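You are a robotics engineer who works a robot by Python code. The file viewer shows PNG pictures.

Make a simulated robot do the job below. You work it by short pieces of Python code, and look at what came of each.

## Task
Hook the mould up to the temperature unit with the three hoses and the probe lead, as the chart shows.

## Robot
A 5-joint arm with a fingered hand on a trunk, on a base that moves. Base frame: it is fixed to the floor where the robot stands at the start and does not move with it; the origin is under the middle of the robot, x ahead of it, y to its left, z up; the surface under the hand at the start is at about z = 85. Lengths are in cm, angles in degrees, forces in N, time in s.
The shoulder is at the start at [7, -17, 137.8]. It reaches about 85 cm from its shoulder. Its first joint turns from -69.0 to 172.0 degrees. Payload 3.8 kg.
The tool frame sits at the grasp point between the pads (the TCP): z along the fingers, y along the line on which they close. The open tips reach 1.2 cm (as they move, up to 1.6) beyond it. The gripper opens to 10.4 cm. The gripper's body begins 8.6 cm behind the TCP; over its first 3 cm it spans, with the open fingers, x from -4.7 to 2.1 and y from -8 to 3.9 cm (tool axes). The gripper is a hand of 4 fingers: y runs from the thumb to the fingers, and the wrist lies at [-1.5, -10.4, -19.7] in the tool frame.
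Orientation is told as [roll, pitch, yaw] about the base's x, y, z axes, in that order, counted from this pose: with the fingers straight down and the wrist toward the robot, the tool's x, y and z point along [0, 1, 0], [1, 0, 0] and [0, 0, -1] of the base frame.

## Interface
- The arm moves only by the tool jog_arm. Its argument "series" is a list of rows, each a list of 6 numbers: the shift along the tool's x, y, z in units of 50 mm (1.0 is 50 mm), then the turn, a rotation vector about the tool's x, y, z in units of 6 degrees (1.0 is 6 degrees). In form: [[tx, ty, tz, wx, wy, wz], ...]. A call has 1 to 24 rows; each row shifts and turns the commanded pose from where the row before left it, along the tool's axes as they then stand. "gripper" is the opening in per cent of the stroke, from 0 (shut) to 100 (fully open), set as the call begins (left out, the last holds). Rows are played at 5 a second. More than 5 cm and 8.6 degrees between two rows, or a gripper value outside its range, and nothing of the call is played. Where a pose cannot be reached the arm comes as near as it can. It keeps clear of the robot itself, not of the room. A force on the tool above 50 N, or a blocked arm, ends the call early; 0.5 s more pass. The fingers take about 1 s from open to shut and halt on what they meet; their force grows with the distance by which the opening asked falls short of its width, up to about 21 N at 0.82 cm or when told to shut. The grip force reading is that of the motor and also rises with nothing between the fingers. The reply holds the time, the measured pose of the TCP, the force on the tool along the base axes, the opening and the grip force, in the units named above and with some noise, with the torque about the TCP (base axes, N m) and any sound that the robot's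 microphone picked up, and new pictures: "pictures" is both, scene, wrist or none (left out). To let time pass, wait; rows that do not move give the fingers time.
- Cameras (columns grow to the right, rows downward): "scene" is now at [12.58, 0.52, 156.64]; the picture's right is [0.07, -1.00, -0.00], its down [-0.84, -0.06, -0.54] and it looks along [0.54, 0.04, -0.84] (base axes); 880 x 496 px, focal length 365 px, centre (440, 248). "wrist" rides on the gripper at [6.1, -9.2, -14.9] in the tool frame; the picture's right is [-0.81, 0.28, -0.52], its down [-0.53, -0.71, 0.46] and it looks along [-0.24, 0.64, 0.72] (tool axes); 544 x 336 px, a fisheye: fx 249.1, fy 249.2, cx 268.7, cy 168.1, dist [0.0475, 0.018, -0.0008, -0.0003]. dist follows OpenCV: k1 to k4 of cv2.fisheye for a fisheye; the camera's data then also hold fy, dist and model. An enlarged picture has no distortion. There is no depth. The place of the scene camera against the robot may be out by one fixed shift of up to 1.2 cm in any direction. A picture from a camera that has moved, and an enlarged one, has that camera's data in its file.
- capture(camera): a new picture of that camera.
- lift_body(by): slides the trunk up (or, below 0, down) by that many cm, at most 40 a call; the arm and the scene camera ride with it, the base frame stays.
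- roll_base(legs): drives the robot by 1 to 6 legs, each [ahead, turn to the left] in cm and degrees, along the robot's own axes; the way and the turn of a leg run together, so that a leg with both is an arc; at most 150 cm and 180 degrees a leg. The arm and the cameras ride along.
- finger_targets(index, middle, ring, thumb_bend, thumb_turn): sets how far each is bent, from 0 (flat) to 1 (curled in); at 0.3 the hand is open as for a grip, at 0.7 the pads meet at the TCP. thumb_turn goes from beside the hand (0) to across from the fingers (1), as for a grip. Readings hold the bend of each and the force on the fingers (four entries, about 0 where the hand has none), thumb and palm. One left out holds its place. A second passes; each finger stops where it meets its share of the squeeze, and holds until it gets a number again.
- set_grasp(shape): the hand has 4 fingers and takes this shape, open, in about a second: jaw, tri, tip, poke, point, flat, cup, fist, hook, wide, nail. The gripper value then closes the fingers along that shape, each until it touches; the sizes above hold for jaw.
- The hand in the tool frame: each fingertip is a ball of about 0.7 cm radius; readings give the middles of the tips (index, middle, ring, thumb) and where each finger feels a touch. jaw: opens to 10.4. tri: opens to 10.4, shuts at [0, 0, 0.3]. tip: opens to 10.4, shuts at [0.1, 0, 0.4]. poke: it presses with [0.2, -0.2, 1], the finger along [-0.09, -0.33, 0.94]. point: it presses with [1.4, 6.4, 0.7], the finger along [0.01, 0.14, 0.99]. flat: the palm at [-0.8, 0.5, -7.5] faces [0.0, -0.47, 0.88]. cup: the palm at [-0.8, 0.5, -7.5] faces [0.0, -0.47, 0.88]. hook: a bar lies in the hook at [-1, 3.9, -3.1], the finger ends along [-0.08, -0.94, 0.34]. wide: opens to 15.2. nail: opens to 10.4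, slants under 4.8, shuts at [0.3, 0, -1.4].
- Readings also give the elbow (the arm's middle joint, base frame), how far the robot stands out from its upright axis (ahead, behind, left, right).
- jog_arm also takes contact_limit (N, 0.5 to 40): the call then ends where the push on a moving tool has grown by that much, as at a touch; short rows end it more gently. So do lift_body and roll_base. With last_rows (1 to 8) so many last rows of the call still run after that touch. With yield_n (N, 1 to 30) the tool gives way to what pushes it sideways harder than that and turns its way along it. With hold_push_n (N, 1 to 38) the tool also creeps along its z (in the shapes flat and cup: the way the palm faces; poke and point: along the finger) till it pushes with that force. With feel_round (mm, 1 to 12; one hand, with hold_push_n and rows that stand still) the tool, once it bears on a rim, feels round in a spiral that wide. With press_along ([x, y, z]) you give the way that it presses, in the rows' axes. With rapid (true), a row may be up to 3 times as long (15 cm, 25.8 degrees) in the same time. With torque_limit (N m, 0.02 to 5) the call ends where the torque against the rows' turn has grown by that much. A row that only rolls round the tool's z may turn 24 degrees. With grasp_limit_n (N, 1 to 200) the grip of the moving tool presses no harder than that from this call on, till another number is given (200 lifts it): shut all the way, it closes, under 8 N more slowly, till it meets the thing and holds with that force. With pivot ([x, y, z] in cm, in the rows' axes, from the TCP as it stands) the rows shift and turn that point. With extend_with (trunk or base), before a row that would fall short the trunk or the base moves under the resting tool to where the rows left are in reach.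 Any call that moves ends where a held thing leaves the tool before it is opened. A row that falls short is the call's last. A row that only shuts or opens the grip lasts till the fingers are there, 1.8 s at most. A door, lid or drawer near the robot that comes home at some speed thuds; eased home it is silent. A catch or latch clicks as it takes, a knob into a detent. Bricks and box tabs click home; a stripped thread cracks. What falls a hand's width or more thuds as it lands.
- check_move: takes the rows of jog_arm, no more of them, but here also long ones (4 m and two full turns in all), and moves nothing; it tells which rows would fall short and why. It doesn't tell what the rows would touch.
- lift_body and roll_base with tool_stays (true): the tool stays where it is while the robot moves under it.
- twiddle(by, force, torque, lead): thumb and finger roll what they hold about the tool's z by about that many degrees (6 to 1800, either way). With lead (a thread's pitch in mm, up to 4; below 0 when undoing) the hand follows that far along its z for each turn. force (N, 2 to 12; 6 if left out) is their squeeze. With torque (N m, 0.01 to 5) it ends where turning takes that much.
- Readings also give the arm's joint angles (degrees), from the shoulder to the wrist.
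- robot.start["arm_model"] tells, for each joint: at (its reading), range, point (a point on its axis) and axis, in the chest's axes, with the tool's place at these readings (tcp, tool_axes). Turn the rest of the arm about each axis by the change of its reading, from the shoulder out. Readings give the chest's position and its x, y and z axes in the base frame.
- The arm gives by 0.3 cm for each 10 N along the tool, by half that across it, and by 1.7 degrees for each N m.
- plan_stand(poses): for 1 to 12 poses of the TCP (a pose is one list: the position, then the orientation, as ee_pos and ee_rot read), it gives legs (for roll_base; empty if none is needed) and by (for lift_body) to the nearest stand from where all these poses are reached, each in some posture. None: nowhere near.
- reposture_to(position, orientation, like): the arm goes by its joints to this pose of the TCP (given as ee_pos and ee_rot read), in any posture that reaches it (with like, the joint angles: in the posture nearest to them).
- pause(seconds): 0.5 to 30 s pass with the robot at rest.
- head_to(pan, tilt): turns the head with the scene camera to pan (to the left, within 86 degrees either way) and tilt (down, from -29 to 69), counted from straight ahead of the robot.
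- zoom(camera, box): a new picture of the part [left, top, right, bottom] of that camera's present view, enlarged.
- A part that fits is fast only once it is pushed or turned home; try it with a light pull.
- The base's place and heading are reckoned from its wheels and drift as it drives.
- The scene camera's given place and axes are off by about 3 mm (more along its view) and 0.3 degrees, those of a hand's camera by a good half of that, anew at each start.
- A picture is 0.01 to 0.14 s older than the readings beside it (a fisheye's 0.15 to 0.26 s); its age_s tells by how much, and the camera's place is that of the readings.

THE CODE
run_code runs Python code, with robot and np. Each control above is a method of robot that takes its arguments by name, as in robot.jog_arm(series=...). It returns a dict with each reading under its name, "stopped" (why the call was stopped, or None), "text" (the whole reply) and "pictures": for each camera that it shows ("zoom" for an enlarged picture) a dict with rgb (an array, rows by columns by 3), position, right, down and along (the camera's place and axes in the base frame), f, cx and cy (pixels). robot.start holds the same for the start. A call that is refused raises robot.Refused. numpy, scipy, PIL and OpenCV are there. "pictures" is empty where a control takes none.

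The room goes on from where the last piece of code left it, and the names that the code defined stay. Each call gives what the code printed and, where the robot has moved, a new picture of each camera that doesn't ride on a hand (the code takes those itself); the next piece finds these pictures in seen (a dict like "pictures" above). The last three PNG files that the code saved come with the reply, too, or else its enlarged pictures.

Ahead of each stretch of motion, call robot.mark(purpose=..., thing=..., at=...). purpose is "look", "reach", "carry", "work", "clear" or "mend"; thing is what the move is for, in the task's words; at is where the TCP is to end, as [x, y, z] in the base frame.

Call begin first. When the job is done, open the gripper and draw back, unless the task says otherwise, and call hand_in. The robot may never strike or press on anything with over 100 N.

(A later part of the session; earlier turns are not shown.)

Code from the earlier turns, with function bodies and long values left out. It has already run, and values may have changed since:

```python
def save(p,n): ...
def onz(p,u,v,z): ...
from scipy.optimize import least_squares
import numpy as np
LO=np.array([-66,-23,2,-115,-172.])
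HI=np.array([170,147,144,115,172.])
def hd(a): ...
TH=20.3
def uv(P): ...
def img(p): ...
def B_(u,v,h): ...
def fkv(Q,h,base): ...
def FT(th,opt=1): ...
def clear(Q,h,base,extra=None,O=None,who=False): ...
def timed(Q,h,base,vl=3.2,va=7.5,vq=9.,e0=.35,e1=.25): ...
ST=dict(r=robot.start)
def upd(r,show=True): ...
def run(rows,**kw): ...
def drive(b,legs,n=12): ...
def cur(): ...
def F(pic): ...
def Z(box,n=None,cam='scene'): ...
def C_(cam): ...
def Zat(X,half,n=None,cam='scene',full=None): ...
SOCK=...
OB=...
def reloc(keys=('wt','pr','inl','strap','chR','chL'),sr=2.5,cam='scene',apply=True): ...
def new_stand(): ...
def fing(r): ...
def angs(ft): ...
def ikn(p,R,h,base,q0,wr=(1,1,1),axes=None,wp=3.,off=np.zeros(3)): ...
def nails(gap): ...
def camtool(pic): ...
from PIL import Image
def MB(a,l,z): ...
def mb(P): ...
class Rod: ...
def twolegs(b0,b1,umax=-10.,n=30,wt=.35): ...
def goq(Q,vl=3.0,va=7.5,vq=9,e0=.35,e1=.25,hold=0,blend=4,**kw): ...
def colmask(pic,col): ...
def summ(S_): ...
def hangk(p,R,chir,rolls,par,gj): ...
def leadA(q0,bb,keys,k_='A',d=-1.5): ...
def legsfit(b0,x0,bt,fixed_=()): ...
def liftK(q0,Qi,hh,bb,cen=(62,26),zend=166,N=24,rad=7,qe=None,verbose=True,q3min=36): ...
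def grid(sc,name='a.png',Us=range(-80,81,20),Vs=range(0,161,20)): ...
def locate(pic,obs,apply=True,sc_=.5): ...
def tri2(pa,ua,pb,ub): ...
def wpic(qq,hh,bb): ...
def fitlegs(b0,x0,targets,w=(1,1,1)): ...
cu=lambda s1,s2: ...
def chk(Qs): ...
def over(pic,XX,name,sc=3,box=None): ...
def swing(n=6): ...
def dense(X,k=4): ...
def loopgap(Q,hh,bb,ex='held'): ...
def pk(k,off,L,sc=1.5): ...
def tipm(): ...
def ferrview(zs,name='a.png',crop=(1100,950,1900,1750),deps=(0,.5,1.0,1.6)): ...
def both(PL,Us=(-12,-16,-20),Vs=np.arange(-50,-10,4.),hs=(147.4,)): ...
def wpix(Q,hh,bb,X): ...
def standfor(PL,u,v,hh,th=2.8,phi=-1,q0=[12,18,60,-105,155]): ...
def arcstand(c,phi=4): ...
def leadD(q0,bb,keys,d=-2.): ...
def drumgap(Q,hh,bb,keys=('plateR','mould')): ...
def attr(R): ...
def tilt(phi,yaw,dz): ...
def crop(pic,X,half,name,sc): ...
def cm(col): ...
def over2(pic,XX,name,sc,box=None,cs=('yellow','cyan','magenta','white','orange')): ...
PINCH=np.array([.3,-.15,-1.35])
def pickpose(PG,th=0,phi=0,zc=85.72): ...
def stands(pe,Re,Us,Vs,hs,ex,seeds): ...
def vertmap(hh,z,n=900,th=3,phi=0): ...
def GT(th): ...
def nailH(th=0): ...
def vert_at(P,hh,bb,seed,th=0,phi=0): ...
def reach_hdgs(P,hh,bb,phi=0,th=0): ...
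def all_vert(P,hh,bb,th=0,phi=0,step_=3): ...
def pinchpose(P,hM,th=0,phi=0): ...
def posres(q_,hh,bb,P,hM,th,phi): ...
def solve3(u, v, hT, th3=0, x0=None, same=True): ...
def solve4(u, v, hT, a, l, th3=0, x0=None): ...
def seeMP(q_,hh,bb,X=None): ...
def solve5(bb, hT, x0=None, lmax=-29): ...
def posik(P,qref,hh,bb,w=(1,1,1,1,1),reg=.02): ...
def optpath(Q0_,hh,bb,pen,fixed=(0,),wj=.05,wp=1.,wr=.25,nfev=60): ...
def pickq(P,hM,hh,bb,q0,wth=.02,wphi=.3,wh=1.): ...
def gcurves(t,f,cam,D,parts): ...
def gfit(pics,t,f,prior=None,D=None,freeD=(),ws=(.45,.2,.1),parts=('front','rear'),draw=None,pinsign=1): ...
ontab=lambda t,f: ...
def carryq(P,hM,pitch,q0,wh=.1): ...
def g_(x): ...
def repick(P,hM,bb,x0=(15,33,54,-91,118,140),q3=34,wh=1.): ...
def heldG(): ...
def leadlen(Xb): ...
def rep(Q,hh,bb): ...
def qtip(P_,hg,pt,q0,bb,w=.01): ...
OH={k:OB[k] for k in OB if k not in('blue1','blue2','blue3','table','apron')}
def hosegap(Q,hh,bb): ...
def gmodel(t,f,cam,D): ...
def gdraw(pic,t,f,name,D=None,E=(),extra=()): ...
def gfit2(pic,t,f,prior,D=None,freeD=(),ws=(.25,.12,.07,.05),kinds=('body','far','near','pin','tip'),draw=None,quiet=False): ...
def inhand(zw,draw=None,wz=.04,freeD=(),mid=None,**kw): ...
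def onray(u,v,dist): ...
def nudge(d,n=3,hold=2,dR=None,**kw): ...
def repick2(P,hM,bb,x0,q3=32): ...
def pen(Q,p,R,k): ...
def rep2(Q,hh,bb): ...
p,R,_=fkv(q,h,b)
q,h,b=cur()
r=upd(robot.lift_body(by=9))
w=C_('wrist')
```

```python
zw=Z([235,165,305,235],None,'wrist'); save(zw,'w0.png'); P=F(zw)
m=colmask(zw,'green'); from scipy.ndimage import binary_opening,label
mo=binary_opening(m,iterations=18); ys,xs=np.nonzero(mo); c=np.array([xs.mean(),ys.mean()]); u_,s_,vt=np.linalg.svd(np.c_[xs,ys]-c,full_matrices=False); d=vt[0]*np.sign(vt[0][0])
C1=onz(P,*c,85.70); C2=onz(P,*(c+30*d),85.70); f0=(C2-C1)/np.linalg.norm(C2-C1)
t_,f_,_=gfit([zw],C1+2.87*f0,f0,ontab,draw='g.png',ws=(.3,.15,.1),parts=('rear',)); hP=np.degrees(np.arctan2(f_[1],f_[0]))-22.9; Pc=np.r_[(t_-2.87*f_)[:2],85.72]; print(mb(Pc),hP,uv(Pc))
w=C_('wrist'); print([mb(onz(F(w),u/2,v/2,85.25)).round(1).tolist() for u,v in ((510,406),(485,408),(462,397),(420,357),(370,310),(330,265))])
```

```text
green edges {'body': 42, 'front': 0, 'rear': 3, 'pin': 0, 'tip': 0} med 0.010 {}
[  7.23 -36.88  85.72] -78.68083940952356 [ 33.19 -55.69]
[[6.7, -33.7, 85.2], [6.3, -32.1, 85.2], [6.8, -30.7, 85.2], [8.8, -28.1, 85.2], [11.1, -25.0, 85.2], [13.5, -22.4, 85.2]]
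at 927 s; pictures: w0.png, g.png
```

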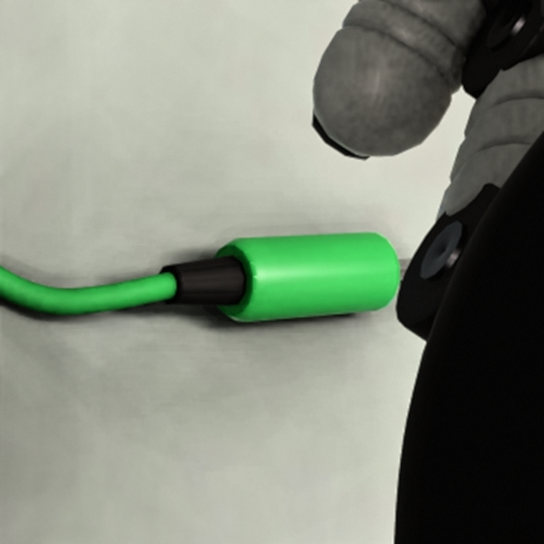

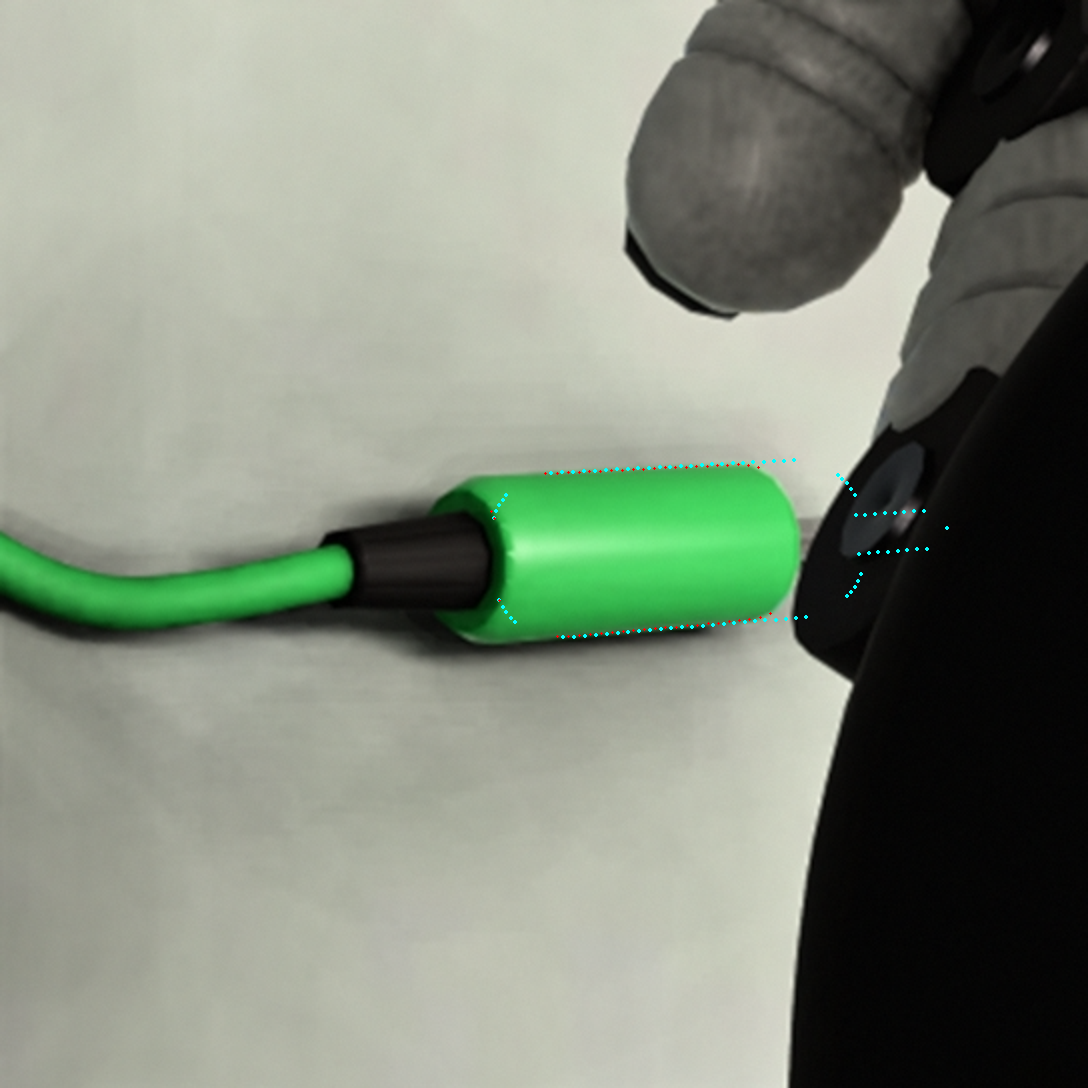

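```python
t_,f_,_=gfit([zw],t_-.55*f_,f_,ontab,draw='g.png',ws=(.2,.1),parts=('rear','front')); hP=np.degrees(np.arctan2(f_[1],f_[0]))-22.9; Pc=np.r_[(t_-2.87*f_)[:2],85.72]; print(mb(Pc),hP,uv(Pc))
def standfor(P,hM,u,v,hh,x0,q3=36):
    def g(x):
        p,R,_=fkv(x[:5],hh,B_(u,v,x[5])); a=attr(R); dh=(a[0]-22.9-hM+180)%360-180
        return np.r_[3*(p+R@PINCH-P),dh,.5*a[2],.1*a[1],.5*max(q3-x[2],0),.5*max(-109-x[3],0),.5*max(x[4]-162,0)]
    r=least_squares(g,np.array(x0,float),bounds=(np.r_[LO+2,-60],np.r_[HI-2,120])); p,R,_=fkv(r.x[:5],hh,B_(u,v,r.x[5])); a=attr(R); a[0]-=22.9
    return r.x,a.round(1),np.abs(p+R@PINCH-P).max().round(2)
for u in (-10,-14):
  for v in (-26,-20,-14,-8,-2):
    for hh in (141,147):
        x,a_,e_=standfor(Pc,hP,u,v,hh,(25,30,40,-90,140,10)); bb=B_(u,v,x[5]); print((u,v,hh),x.round(0),a_,e_,{k:v_[0] for k,v_ in clear(x[:5],hh,bb,nails(3),O=OH,who=True).items() if v_[0]<5})
```

```text
green edges {'body': 48, 'front': 10, 'rear': 6, 'pin': 0, 'tip': 0} med 0.009 {}
[  7.1  -36.21  85.72] -78.53942631742746 [ 33.03 -55.03]
(-10, -26, 141) [  36.    8.   36. -110.  152.   -4.] [-78.6 -10.8   0.1] 0.07 {}
(-10, -26, 147) [ 28.  13.  35. -98. 163.   7.] [-78.2   1.6   1.3] 0.09 {}
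(-10, -20, 141) [  30.   16.   43. -109.  155.    2.] [-78.5  -1.2   0. ] 0.01 {}
(-10, -20, 147) [ 26.  19.  35. -94. 163.   8.] [-78.1   7.3   1.9] 0.14 {}
(-10, -14, 141) [  32.   22.   36. -103.  152.    3.] [-78.5   2.1   0.1] 0.01 {}
(-10, -14, 147) [ 23.  24.  34. -88. 164.  10.] [-77.7  13.4   3.6] 0.26 {}
(-10, -8, 141) [ 28.  29.  36. -96. 156.   7.] [-78.4  12.    0.6] 0.05 {'plateR': 4.9}
(-10, -8, 147) [ 21.  29.  33. -81. 164.  11.] [-77.2  19.5   6.5] 0.5 {'plateR': 4.1}
(-10, -2, 141) [ 22.  35.  35. -87. 162.  12.] [-78.1  23.4   2.5] 0.18 {'mould': 4.4, 'plateR': 1.6}
(-10, -2, 147) [ 18.  33.  31. -71. 165.  12.] [-76.4  25.4  10.6] 0.88 {'mould': 4.7, 'plateR': 2.1}
(-14, -26, 141) [  34.   14.   37. -108.  161.    6.] [-78.5   0.   -0. ] 0.0 {}
(-14, -26, 147) [ 29.  15.  34. -94. 166.  11.] [-77.2   6.    5. ] 0.35 {}
(-14, -20, 141) [  33.   20.   36. -104.  160.    8.] [-78.5   5.1   0.2] 0.02 {}
(-14, -20, 147) [ 27.  21.  33. -89. 165.  12.] [-77.1  11.3   5.9] 0.42 {}
(-14, -14, 141) [ 29.  27.  36. -98. 162.  12.] [-78.4  13.1   0.8] 0.06 {}
(-14, -14, 147) [ 24.  26.  32. -83. 166.  13.] [-76.7  16.8   7.8] 0.58 {}
(-14, -8, 141) [ 26.  32.  34. -91. 163.  14.] [-77.8  20.    3.2] 0.23 {'plateR': 3.2}
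(-14, -8, 147) [ 21.  30.  31. -75. 166.  14.] [-76.2  22.5  10.9] 0.86 {'plateR': 3.5}
(-14, -2, 141) [ 22.  37.  33. -81. 164.  14.] [-77.   26.4   7. ] 0.52 {'mould': 3.9, 'plateR': 1.2}
(-14, -2, 147) [ 18.  34.  29. -66. 166.  14.] [-75.4  27.9  15. ] 1.33 {'mould': 4.0, 'plateR': 1.6}
at 927 s; pictures: g.png
```

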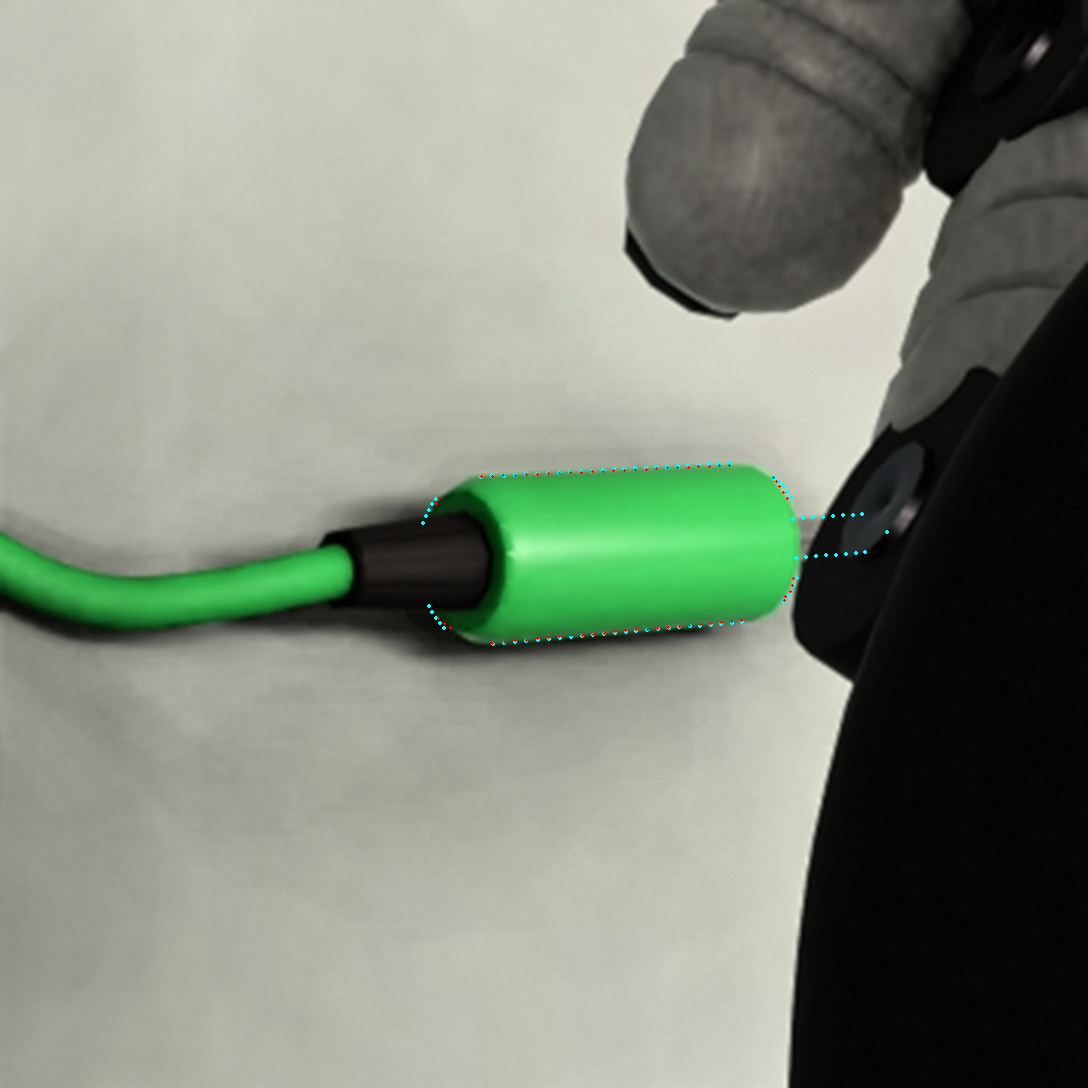

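```python
q,h,b=cur()
for u,v in ((-11,-21),(-11,-23),(-12,-22),(-13,-24)):
    x,a_,e_=standfor(Pc,hP,u,v,h,(25,30,40,-90,140,10)); print((u,v),x.round(1),a_,e_)
x,a_,e_=standfor(Pc,hP,-11.5,-22.5,h,(25,30,40,-90,140,10)); qp=x[:5]; b3=B_(-11.5,-22.5,x[5])
L3=twolegs(b,b3,umax=-10,n=12); print(L3); BP=drive(b,L3,8); print([(uv(y).round(0).tolist(),round(y[2]-TH)) for y in BP[::2]])
OA={k:OB[k] for k in OB if k not in('blue1','blue2')}
def gq(x):
    c=np.array([clear(x,h,y,nails(4.6),O=OA) for y in BP]); return np.r_[np.maximum(5-c,0)*2,.02*(x-q),.02*(x-qp),np.maximum(-108-x[3],0),np.maximum(x[2]-132,0)]
qh=least_squares(gq,np.array([-25,50,120,-105,150.])).x; print(qh,attr(fkv(qh,h,b)[1]))
for y in BP[::2]: print(mb(fkv(qh,h,y)[0]).round(1),{k:v_[0] for k,v_ in clear(qh,h,y,nails(4.6),O=OA,who=True).items()})
```

```text
(-11, -21) [  30.    17.3   35.9 -101.3  159.6    6.2] [-78.5   3.    0.1] 0.01
(-11, -23) [  30.7   15.2   36.  -102.5  159.5    5.3] [-78.5   0.9   0. ] 0.0
(-12, -22) [  29.8   17.6   35.9 -101.   161.9    8.1] [-78.5   4.7   0.2] 0.02
(-13, -24) [  30.8   16.2   35.5 -101.1  162.7    8.5] [-78.3   4.    1. ] 0.07
[[ 22.98   3.33]
 [ -1.97 -60.82]]
[([-19.0, -42.0], 64), ([-17.0, -37.0], 65), ([-15.0, -32.0], 66), ([-12.0, -27.0], 67), ([-10.0, -21.0], 68), ([-10.0, -22.0], 52), ([-11.0, -22.0], 37), ([-11.0, -22.0], 22), ([-12.0, -22.0], 7)]
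[  0.89  61.02  85.46 -90.38 145.82] [45.61 45.17 -9.7 ]
[ 36.3 -19.1 114. ] {}
[ 39.  -12.9 114. ] {}
[ 41.6  -6.6 114. ] {'unit': 6.0}
[ 44.   -0.3 114. ] {'unit': 5.0}
[ 46.4   6.1 114. ] {'unit': 5.0}
[ 45.1 -15.8 114. ] {}
[ 38.1 -36.5 114. ] {}
[ 25.9 -54.6 114. ] {}
[  9.3 -69.  114. ] {}
at 927 s; pictures: none, as the robot has not moved
```

```python
x,a_,e_=standfor(Pc,hP,-11,-23,h,(25,30,40,-90,140,10)); qp=x[:5]; b3=B_(-11,-23,x[5])
L3=twolegs(b,b3,umax=-10,n=12); print(L3); BP=drive(b,L3,8)
def gq(x):
    c=np.array([clear(x,h,y,nails(4.6),O=OA) for y in BP]); p,R,_=fkv(x,h,b); return np.r_[np.maximum(5-c,0)*2,.03*(x-q),.1*(p-fkv(q,h,b)[0]),np.maximum(-108-x[3],0),np.maximum(x[2]-134,0),np.maximum(-58-x[0],0)]
qh=least_squares(gq,np.array([-45,62,130,-104,145.])).x; print(qh,attr(fkv(qh,h,b)[1]))
for y in BP[::2]: p,_,k=fkv(qh,h,y); print(mb(p).round(1),'elbow',uv(k['El']).round(0),k['El'][2].round(0),{k_:v_[0] for k_,v_ in clear(qh,h,y,nails(4.6),O=OA,who=True).items()})
print([float(clear(x_,h,b,nails(4.6),O=OA).round(1)) for x_ in np.linspace(q,qh,6)], chk(timed(np.linspace(q,qh,4),h,b)))
```

```text
[[ 22.14   1.36]
 [ -1.29 -60.26]]
[ -58.93   77.62  128.98 -109.44  200.58] [ 56.41  47.97 -17.34]
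[ 13.7 -28.6 109.5] elbow [ 27. -62.] 138.0 {}
[ 16.3 -23.4 109.5] elbow [ 29. -57.] 138.0 {'plateR': 5.9}
[ 19.  -18.1 109.5] elbow [ 32. -52.] 138.0 {'plateR': 5.6}
[ 21.6 -12.9 109.5] elbow [ 34. -46.] 138.0 {'plateR': 4.9, 'blue3': 5.6}
[ 24.1  -7.6 109.5] elbow [ 37. -41.] 138.0 {'blue3': 3.3}
[ 20.3 -22.9 109.5] elbow [ 30. -53.] 138.0 {'plateR': 5.6}
[ 12.7 -36.6 109.5] elbow [ 20. -62.] 138.0 {}
[  1.8 -48.  109.5] elbow [  9. -69.] 138.0 {}
[-11.7 -56.  109.5] elbow [ -4. -73.] 138.0 {}
[7.1, 7.5, 8.4, 7.9, 7.7, 8.9] would fall short: row 7, 8, 9, 10, 11 (row 7: joint 5 at its end (1 is at the shoulder); short by 2.3 cm and 7.0 degrees; another posture of the arm reaches the last pose; with extend_with the robot looks for a place from which the rows are in reach)
at 927 s; pictures: scene
```

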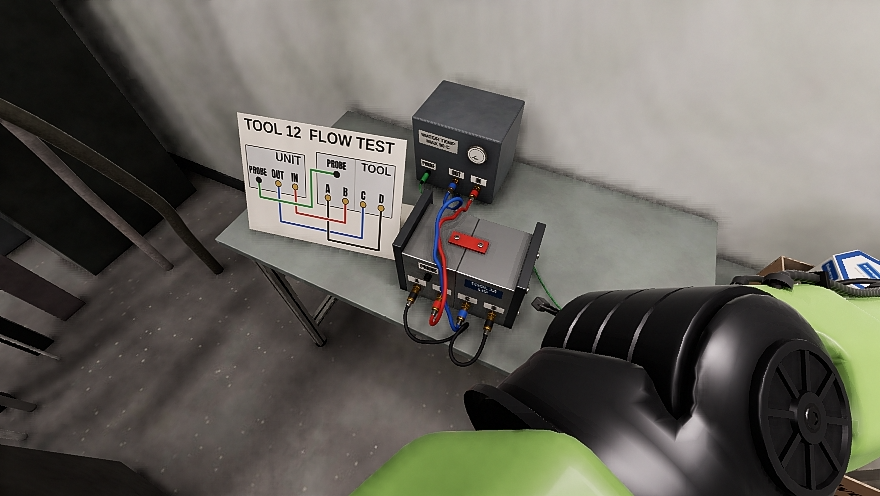

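```python
def gq(x):
    c=np.array([clear(x,h,y,nails(4.6),O=OA) for y in BP]); p,R,_=fkv(x,h,b); return np.r_[np.maximum(4.5-c,0)*2,.03*(x-q),.1*(p-fkv(q,h,b)[0]),np.maximum(-108-x[3],0),np.maximum(x[2]-132,0),np.maximum(-57-x[0],0),.3*(x[4]-145)]
qh=least_squares(gq,np.array([-45,70,130,-104,145.])).x; print(qh,attr(fkv(qh,h,b)[1]))
for y in BP[::2]: p,_,k=fkv(qh,h,y); print(mb(p).round(1),'elbow',uv(k['El']).round(0),k['El'][2].round(0),{k_:v_[0] for k_,v_ in clear(qh,h,y,nails(4.6),O=OA,who=True).items()})
print([float(clear(x_,h,b,nails(4.6),O=OA).round(1)) for x_ in np.linspace(q,qh,6)], chk(timed(np.linspace(q,qh,4),h,b)))
def hoverq(qp,dz,hh,bb):
    p,R,_=fkv(qp,hh,bb); return ikn(p+R@PINCH+[0,0,dz],R,hh,bb,qp,wr=(.1,.1,.1),off=PINCH)
qv=hoverq(qp,3.2,h,b3); print(qv,attr(fkv(qv,h,b3)[1])-[22.9,0,0])
def pen(Q,p,R,k): return np.r_[2*np.maximum(np.interp(np.linspace(0,1,len(Q)),[0,.7,1],[100,92,80])-p[:,2],0),2*np.maximum(5-clear(Q,h,b3,nails(4.6),O=OH),0),np.maximum(Q[:,4]-164,0)]
Qv=optpath(np.linspace(qh,qv,12),h,b3,pen)
for x_ in Qv: p,R,_=fkv(x_,h,b3); print(x_.round(0),mb(p).round(1),(attr(R)-[22.9,0,0]).round(0))
```

```text
[ -49.05   80.89  123.73 -105.98  144.75] [ 87.07   7.56 -33.64]
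[ 18.  -24.6 110.1] elbow [ 28. -60.] 138.0 {}
[ 20.7 -19.4 110.1] elbow [ 31. -55.] 138.0 {'plateR': 4.8}
[ 23.3 -14.1 110.1] elbow [ 33. -49.] 138.0 {'plateR': 5.7}
[ 25.8  -8.8 110.1] elbow [ 36. -44.] 138.0 {'blue3': 4.7}
[ 28.4  -3.6 110.1] elbow [ 38. -39.] 138.0 {'blue3': 4.4}
[ 25.5 -20.1 110.1] elbow [ 32. -51.] 138.0 {'plateR': 5.9}
[ 18.5 -35.3 110.1] elbow [ 23. -61.] 138.0 {}
[  7.7 -48.1 110.1] elbow [ 11. -69.] 138.0 {}
[ -6.  -57.7 110.1] elbow [ -1. -73.] 138.0 {}
[7.1, 6.6, 6.7, 6.7, 6.0, 6.8] every row is in reach
[  26.95   15.87   49.04 -112.24  159.38] [-77.95   1.78  -0.69]
[ -49.   81.  124. -106.  145.] [ -6.  -57.7 110.1] [  5.   8. -34.]
[ -39.   71.  121. -104.  140.] [ -5.1 -56.8 107.9] [ -1.  12. -27.]
[ -30.   62.  118. -103.  136.] [ -4.  -55.7 105.5] [ -8.  16. -20.]
[ -23.   54.  113. -104.  133.] [ -2.6 -54.5 103. ] [-17.  18. -14.]
[ -15.   47.  107. -105.  133.] [ -1.2 -53.  100.4] [-25.  18.  -8.]
[  -9.   41.  101. -106.  134.] [  0.4 -51.4  97.8] [-33.  17.  -3.]
[  -2.   36.   94. -107.  136.] [  1.9 -49.6  95.3] [-42.  15.   1.]
[   4.   31.   86. -108.  139.] [  3.4 -47.5  93. ] [-49.  13.   4.]
[   9.   27.   77. -108.  143.] [  4.8 -45.2  90.9] [-57.  10.   6.]
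[  15.   23.   68. -109.  148.] [  5.9 -42.5  89. ] [-64.   7.   6.]
[  21.   19.   59. -110.  153.] [  6.6 -39.5  87.8] [-71.   4.   4.]
[  27.   16.   49. -112.  159.] [  6.9 -36.   87.6] [-78.   2.  -1.]
at 927 s; pictures: scene
```

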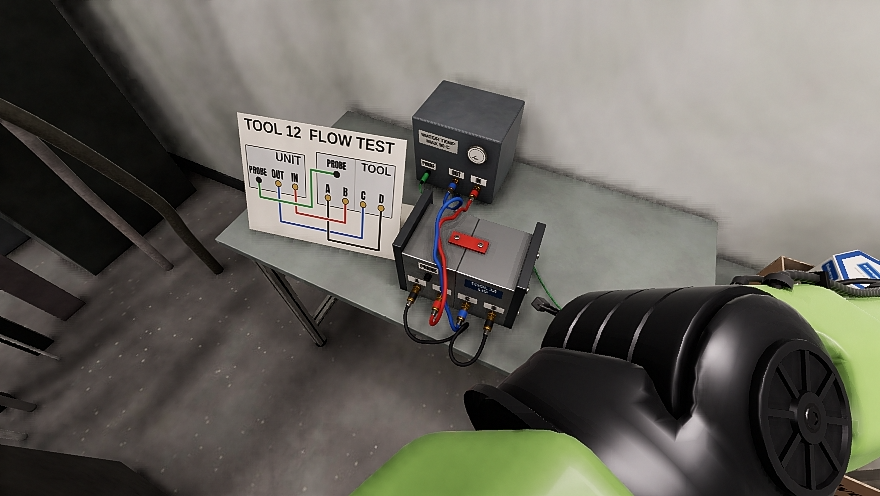

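```python
robot.mark(purpose='mend',thing='probe lead plug',at=list(fkv(qp,h,b3)[0]))
r=goq(np.linspace(q,qh,4),gripper=26)
r=upd(robot.roll_base(legs=[[float(a),float(t)] for a,t in L3])); new_stand(); reloc(sr=4)
q,h,b=cur(); print(uv(b),b[2]-TH)
zs=Zat(Pc,25); save(zs,'g.png')
```

```text
t 929.0 stop None pos [53.9, -17.44, 110.19] rot [9.0, -33.3, -0.6] F [0.5, -0.2, 0.3] gap 2.82 gf 0.0 q [ -49.2   81.2  123.8 -105.9  144.8] base [ -2.11 -45.61  91.45] h 143.9
    ["joints allow a turn about the tool's z of: [20.0, 0.0]"]
t 933.4 stop None pos [48.98, -58.89, 110.18] rot [9.0, -33.3, -61.3] F [0.0, 0.1, -0.7] gap 2.82 gf 0.0 q [ -48.3   80.5  123.8 -106.4  144. ] base [ -3.68 -24.44  31.43] h 143.87
   wt 0.82 1.64 -0.28;   pr 0.9 1.64 -0.4;   inl 0.97 1.48 0.04;   strap 0.73 0.92 0.28;   chR 0.94 1.32 -0.2;
 drift [ 1.37 -0.83 -5.62] res 0.07 5
[-10.93 -22.9 ] 5.50359200810831
at 933 s; pictures: scene, g.png
```

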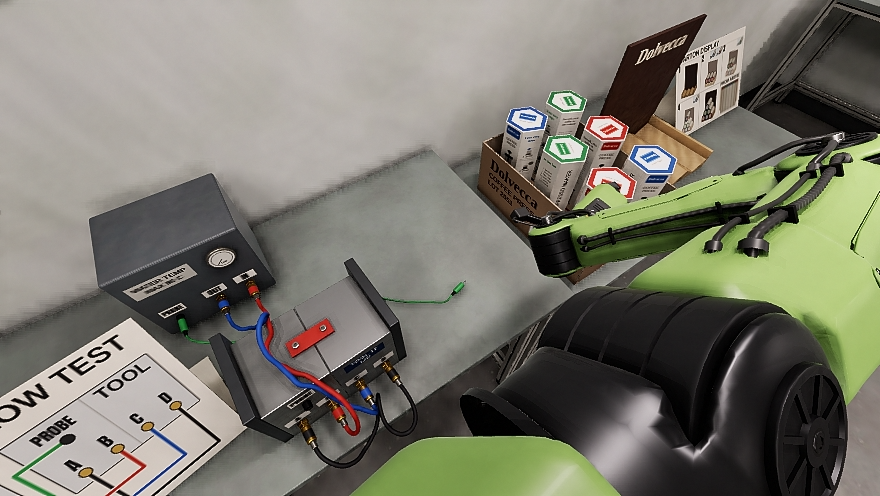

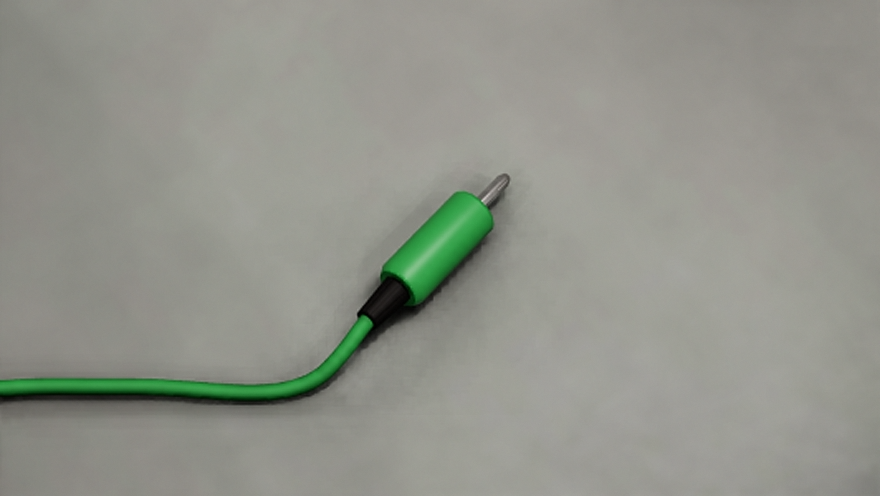

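```python
t_,f_,_=gfit([zs],t_,f_,ontab); hP=np.degrees(np.arctan2(f_[1],f_[0]))-22.9; Pc=np.r_[(t_-2.87*f_)[:2],85.72]; print(mb(Pc),hP)
zu=Zat(SOCK['UP'][0]-1.5*hd(SOCK['UP'][1]),16,'u.png')
def pickq2(P,hM,hh,bb,q0):
    def g(x):
        p,R,_=fkv(x,hh,bb); a=attr(R); dh=(a[0]-22.9-hM+180)%360-180
        return np.r_[3*(p+R@PINCH-P),.3*dh,.3*a[2],.03*a[1],.5*max(33-x[2],0),.5*max(-111-x[3],0),.5*max(x[4]-164,0)]
    r=least_squares(g,np.clip(q0,LO+2.1,HI-2.1),bounds=(LO+2,HI-2)); p,R,_=fkv(r.x,hh,bb); a=attr(R); a[0]-=22.9
    return r.x,a.round(1),(p+R@PINCH-P).round(2)
for hh in (h-2,h-1,h): print(hh,*pickq2(Pc-.1*f_,hP,hh,b,qp))
```

```text
green edges {'body': 46, 'front': 0, 'rear': 4, 'pin': 0, 'tip': 0} med 0.020 {}
[  7.46 -36.54  85.72] -78.29627601223436
141.87 [  28.14   15.97   44.6  -108.35  159.82] [-78.3   2.2  -0. ] [ 0.  0. -0.]
142.87 [  29.65   15.77   39.87 -105.24  159.46] [-78.3   1.6  -0. ] [ 0.  0. -0.]
143.87 [  31.73   15.61   34.01 -101.59  158.92] [-78.3   0.8  -0. ] [ 0.  0. -0.]
at 933 s; pictures: u.png
```

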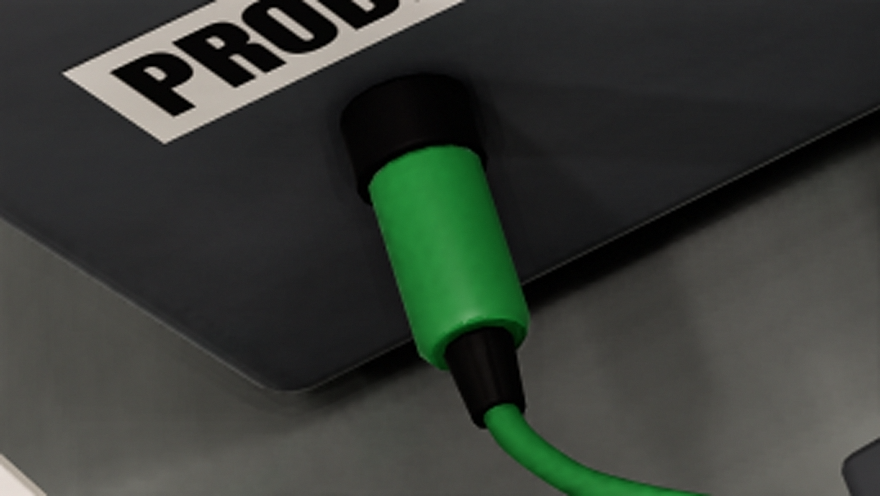

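```python
Pc=MB(7.3,-36.3,85.72); qp,a_,e_=pickq2(Pc,hP,h-2.3,b,qp); print(qp,a_,e_)
def pen(Q,p,R,k): return np.r_[2*np.maximum(np.interp(np.linspace(0,1,len(Q)),[0,.6,.9,1],[100,93,88.2,80])-p[:,2],0),2*np.maximum(5-clear(Q,h,b,nails(2.7),O=OH),0),np.maximum(Q[:,4]-164,0)]
Qv=optpath(np.linspace(q,qp,12),h,b,pen); print([mb(fkv(x_,h,b)[0]).round(0).tolist() for x_ in Qv]); print(chk(timed(Qv,h,b)[:25]))
robot.mark(purpose='reach',thing='probe lead plug',at=list(fkv(qp,h-2.3,b)[0]))
r=goq(Qv,vl=3,va=7.5,hold=1); fing(r)
q,h,b=cur(); zw=Zat(Pc,55,None,'wrist'); t_,f_,_=gfit([zw],Pc+2.87*f_,f_,ontab,draw='g.png'); p1,R1=camtool(zw)
print('plug centre in tool',R1.T@(t_-2.87*f_-p1),'dir',R1.T@f_, 'rel. to pinch',mb(t_-2.87*f_)-mb(p1+R1@PINCH),attr(R1)-[22.9,0,0],np.degrees(np.arctan2(f_[1],f_[0]))-22.9)
```

```text
[  27.26   15.93   46.76 -109.59  160.12] [-78.3   2.4  -0. ] [ 0.  0. -0.]
[[-6.0, -57.0, 110.0], [-5.0, -57.0, 108.0], [-4.0, -56.0, 106.0], [-2.0, -54.0, 103.0], [-1.0, -53.0, 101.0], [1.0, -51.0, 98.0], [2.0, -50.0, 96.0], [4.0, -48.0, 94.0], [5.0, -45.0, 91.0], [6.0, -43.0, 89.0], [7.0, -40.0, 88.0], [7.0, -36.0, 87.0]]
every row is in reach
t 937.6 stop None pos [49.99, -34.12, 86.65] rot [2.2, -0.1, -139.7] F [-0.2, -0.3, 0.8] gap 2.82 gf 0.0 q [  27.6   15.9   46.2 -109.4  159.9] base [ -3.71 -24.45  31.44] h 143.87
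    ["joints allow a turn about the tool's z of: [0.0, 0.0]"]
   tips [[0.17, 2.17, -1.43], [-0.9, -0.4, -4.61], [-2.48, -0.74, -5.47], [0.17, -2.22, -1.48]] ff [0.0, 0.0, 0.0, 0.0, 0.0, 0.0] bend [0.71, 0.93, 0.95, 0.5, 1.0]
  green edges {'body': 37, 'front': 9, 'rear': 5, 'pin': 0, 'tip': 0} med 0.003 {}
plug centre in tool [ 0.08 -0.1   0.97] dir [ 1.   -0.07  0.04] rel. to pinch [-0.07  0.12 -2.33] [-78.12   2.26  -0.02] -74.36361109915724
at 938 s; pictures: scene, g.png
```

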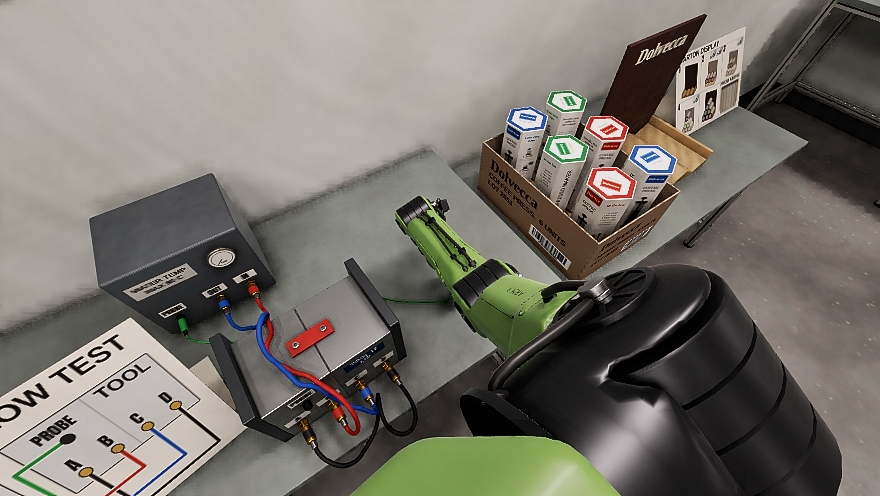

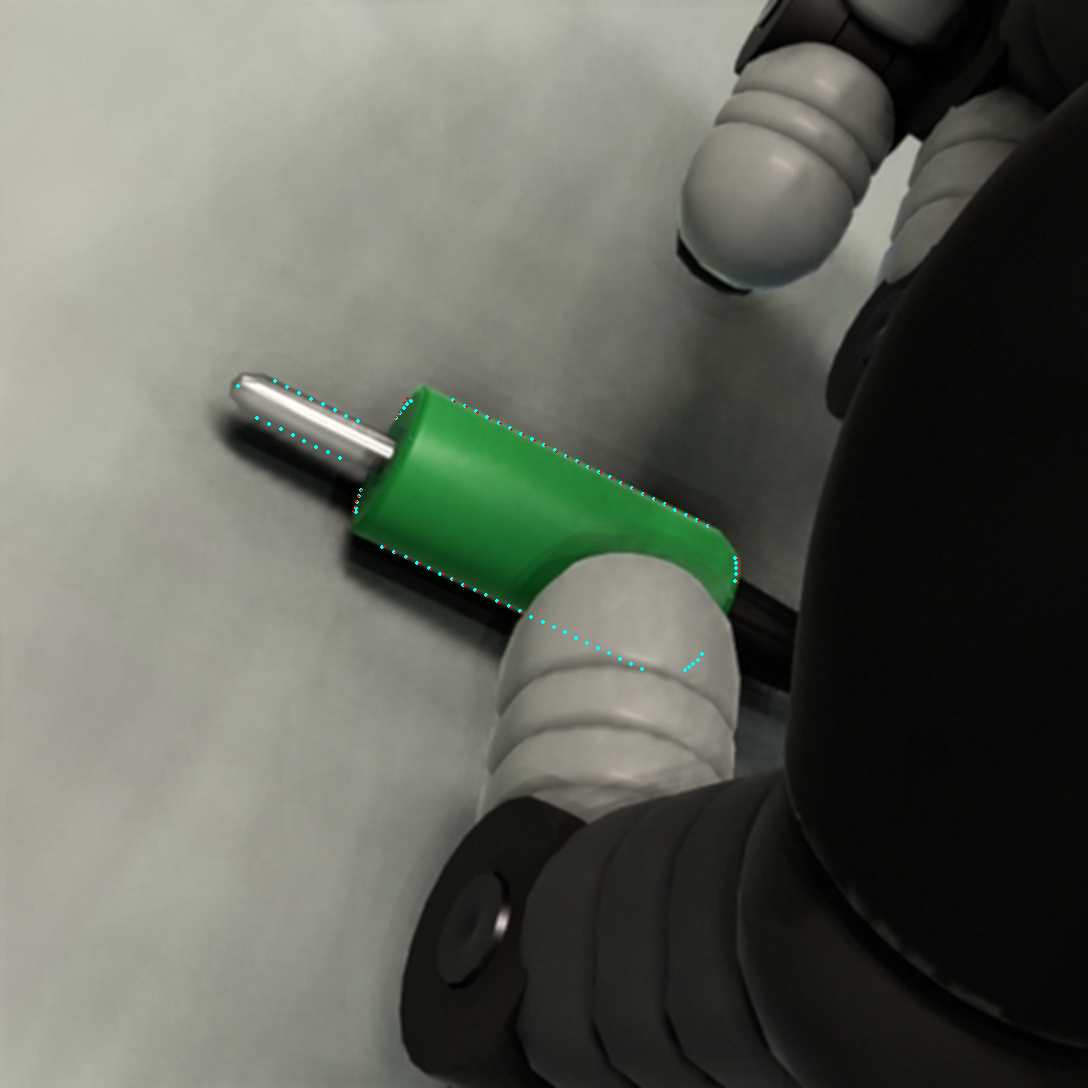

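```python
def onedge(t,f):
    low=min((t-1.38*f)[2],(t-4.2*f)[2]); return [(low-85.70)/.03]
t2,f2,_=gfit2(zw,t_,f_,onedge,draw='g.png'); print(mb(t2-2.87*f2),np.degrees([np.arctan2(f2[1],f2[0])-np.radians(22.9),np.arcsin(f2[2])]),R1.T@(t2-2.87*f2-p1),angs(R1.T@f2))
t3,f3,_=gfit([zs],t_,f_,lambda t,f:[(min((t-1.38*f)[2],(t-4.2*f)[2])-85.7)/.003,(f[2]-f2[2])/.001]); print(mb(t3-2.87*f3),np.degrees(np.arctan2(f3[1],f3[0]))-22.9)
```

```text
green edges {'body': 33, 'far': 13, 'near': 14, 'pin': 16, 'tip': 3} med 0.0063 {}
[  7.57 -36.3   85.8 ] [-74.92  -3.51] [ 0.11 -0.16  0.88] [ 5.8 -3.2]
  green edges {'body': 48, 'front': 0, 'rear': 1, 'pin': 0, 'tip': 0} med 0.021 {}
[  7.41 -36.4   85.79] -77.17461148623725
at 938 s; pictures: g.png
```

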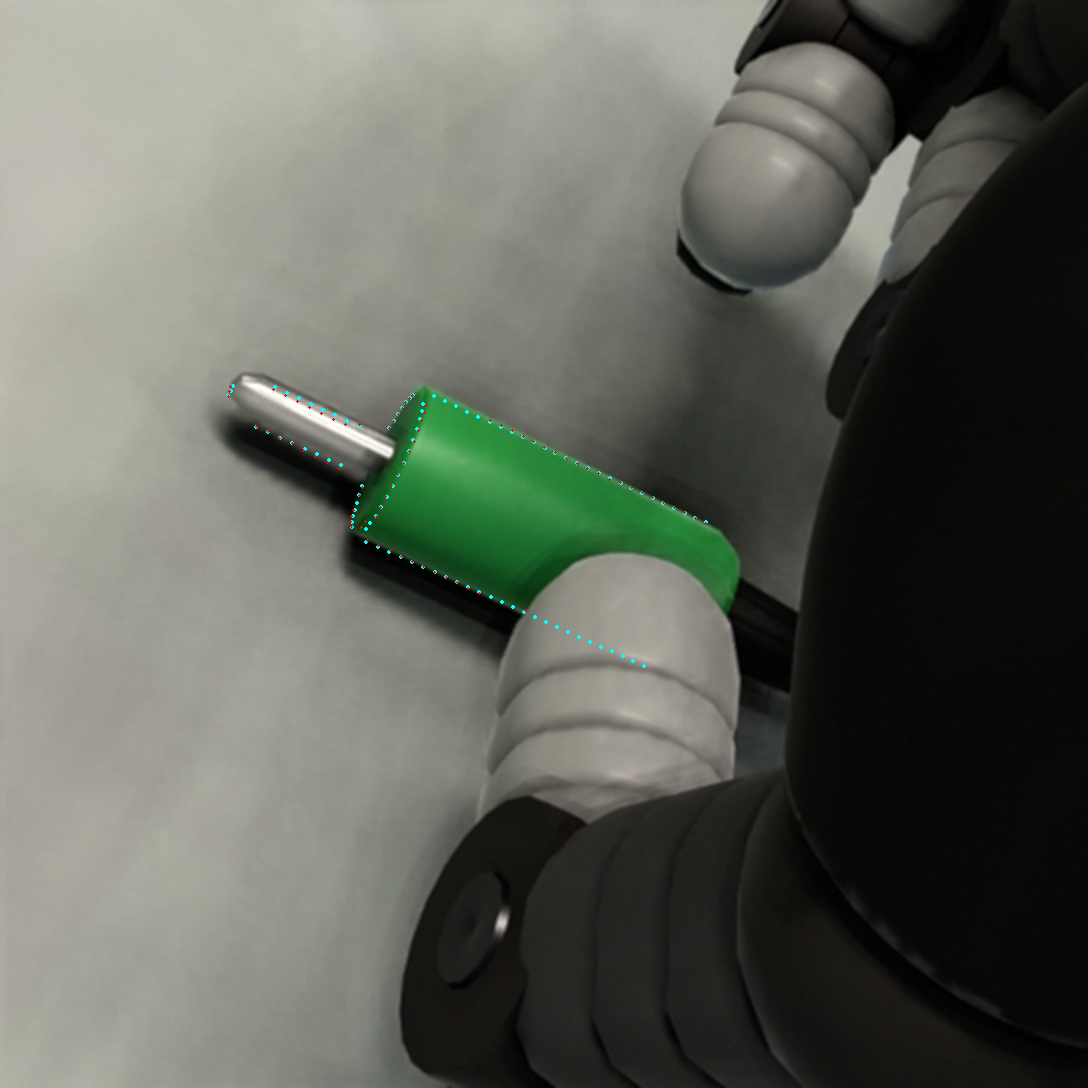

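```python
r=upd(robot.lift_body(by=-2.5,contact_limit=2.5)); fing(r)
zw=Zat(Pc,55,None,'wrist'); t_,f_,_=gfit2(zw,t2,f2,onedge); p1,R1=camtool(zw); c_=R1.T@(t_-2.87*f_-p1); print('plug centre in tool',c_,angs(R1.T@f_))
if abs(c_[2]+1.45)<.3 and abs(c_[1]+.1)<.4:
    r=run([[0]*6]*4,gripper=0,grasp_limit_n=5); fing(r)
    tip_t,ft=R1.T@(t_-p1),R1.T@f_
    zw=Zat(Pc,45,None,'wrist'); tt,ff,_=inhand(zw,draw='g.png')
else: save(zw,'g.png')
```

```text
t 940.1 stop the force on the tool changed by as much as was asked; the commanded pose is now the measured one pos [49.87, -34.08, 84.3] rot [2.3, -0.1, -139.7] F [0.0, 0.2, 1.9] gap 2.79 gf 0.0 q [  27.5   16.    46.6 -109.8  159.9] base [ -3.59 -24.45  31.44] h 141.32
    ['touch: [[0.61, 1.71, -0.69], -, -, -]']
   tips [[0.17, 2.17, -1.43], [-0.9, -0.4, -4.61], [-2.48, -0.74, -5.47], [0.17, -2.22, -1.48]] ff [1.6, 0.0, 0.1, 0.1, 0.0, 0.0] bend [0.71, 0.93, 0.95, 0.5, 1.0]
  green edges {'body': 39, 'far': 10, 'near': 0, 'pin': 16, 'tip': 0} med 0.0029 {}
plug centre in tool [ 0.32 -0.24 -1.78] [21.8  7.3]
at 940 s; pictures: scene, g.png
```

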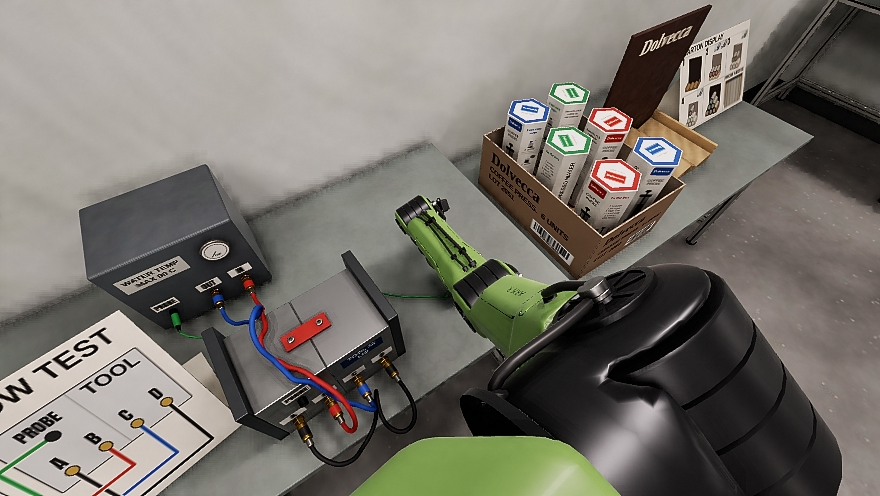

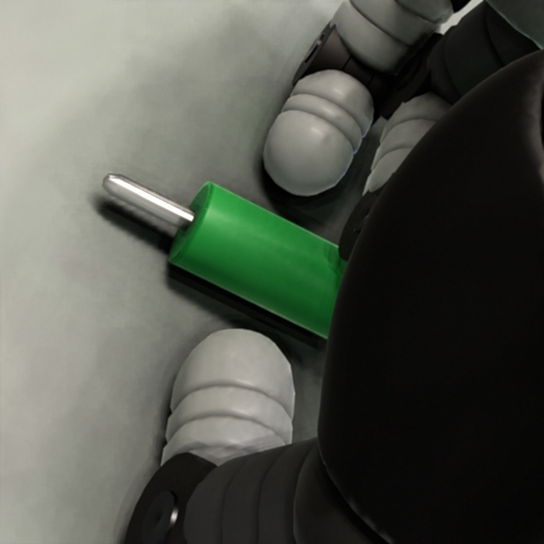

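```python
r=run([[0]*6]*4,gripper=0,grasp_limit_n=5); fing(r)
tip_t,ft=np.array([3.0,-.2,-1.25]),FT(6)
zw=Zat(Pc,45,None,'wrist'); tt,ff,_=inhand(zw,draw='g.png')
```

```text
t 942.1 stop None pos [49.85, -34.05, 84.31] rot [2.3, -0.1, -139.7] F [-0.8, 0.0, 2.0] gap 0.81 gf 4.9 q [  27.5   16.    46.7 -109.9  160. ] base [ -3.6  -24.44  31.45] h 141.32
    ['mean force: [-0.25, -0.16, 1.56]', 'touch: [[0.36, 0.68, -1.17], -, -, [0.34, -0.84, -1.57]]', "joints allow a turn about the tool's z of: [0.0, 0.0]"]
   tips [[0.43, 1.01, -1.42], [-0.93, -0.23, -5.47], [-2.46, -0.61, -6.27], [0.3, -1.38, -1.5]] ff [7.1, 0.0, 0.0, 0.0, 5.2, 0.0] bend [0.74, 0.98, 1.0, 0.5, 1.0]
  green edges {'body': 25, 'far': 14, 'near': 13, 'pin': 16, 'tip': 3} med 0.0045 {}
  tip in tool [ 2.97 -0.22 -1.09] angles [ 8.8 -2.3] at pinch [ 0.37 -0.11 -1.49] fingertip middle [ 0.36 -0.18 -1.46]
at 942 s; pictures: scene, g.png
```

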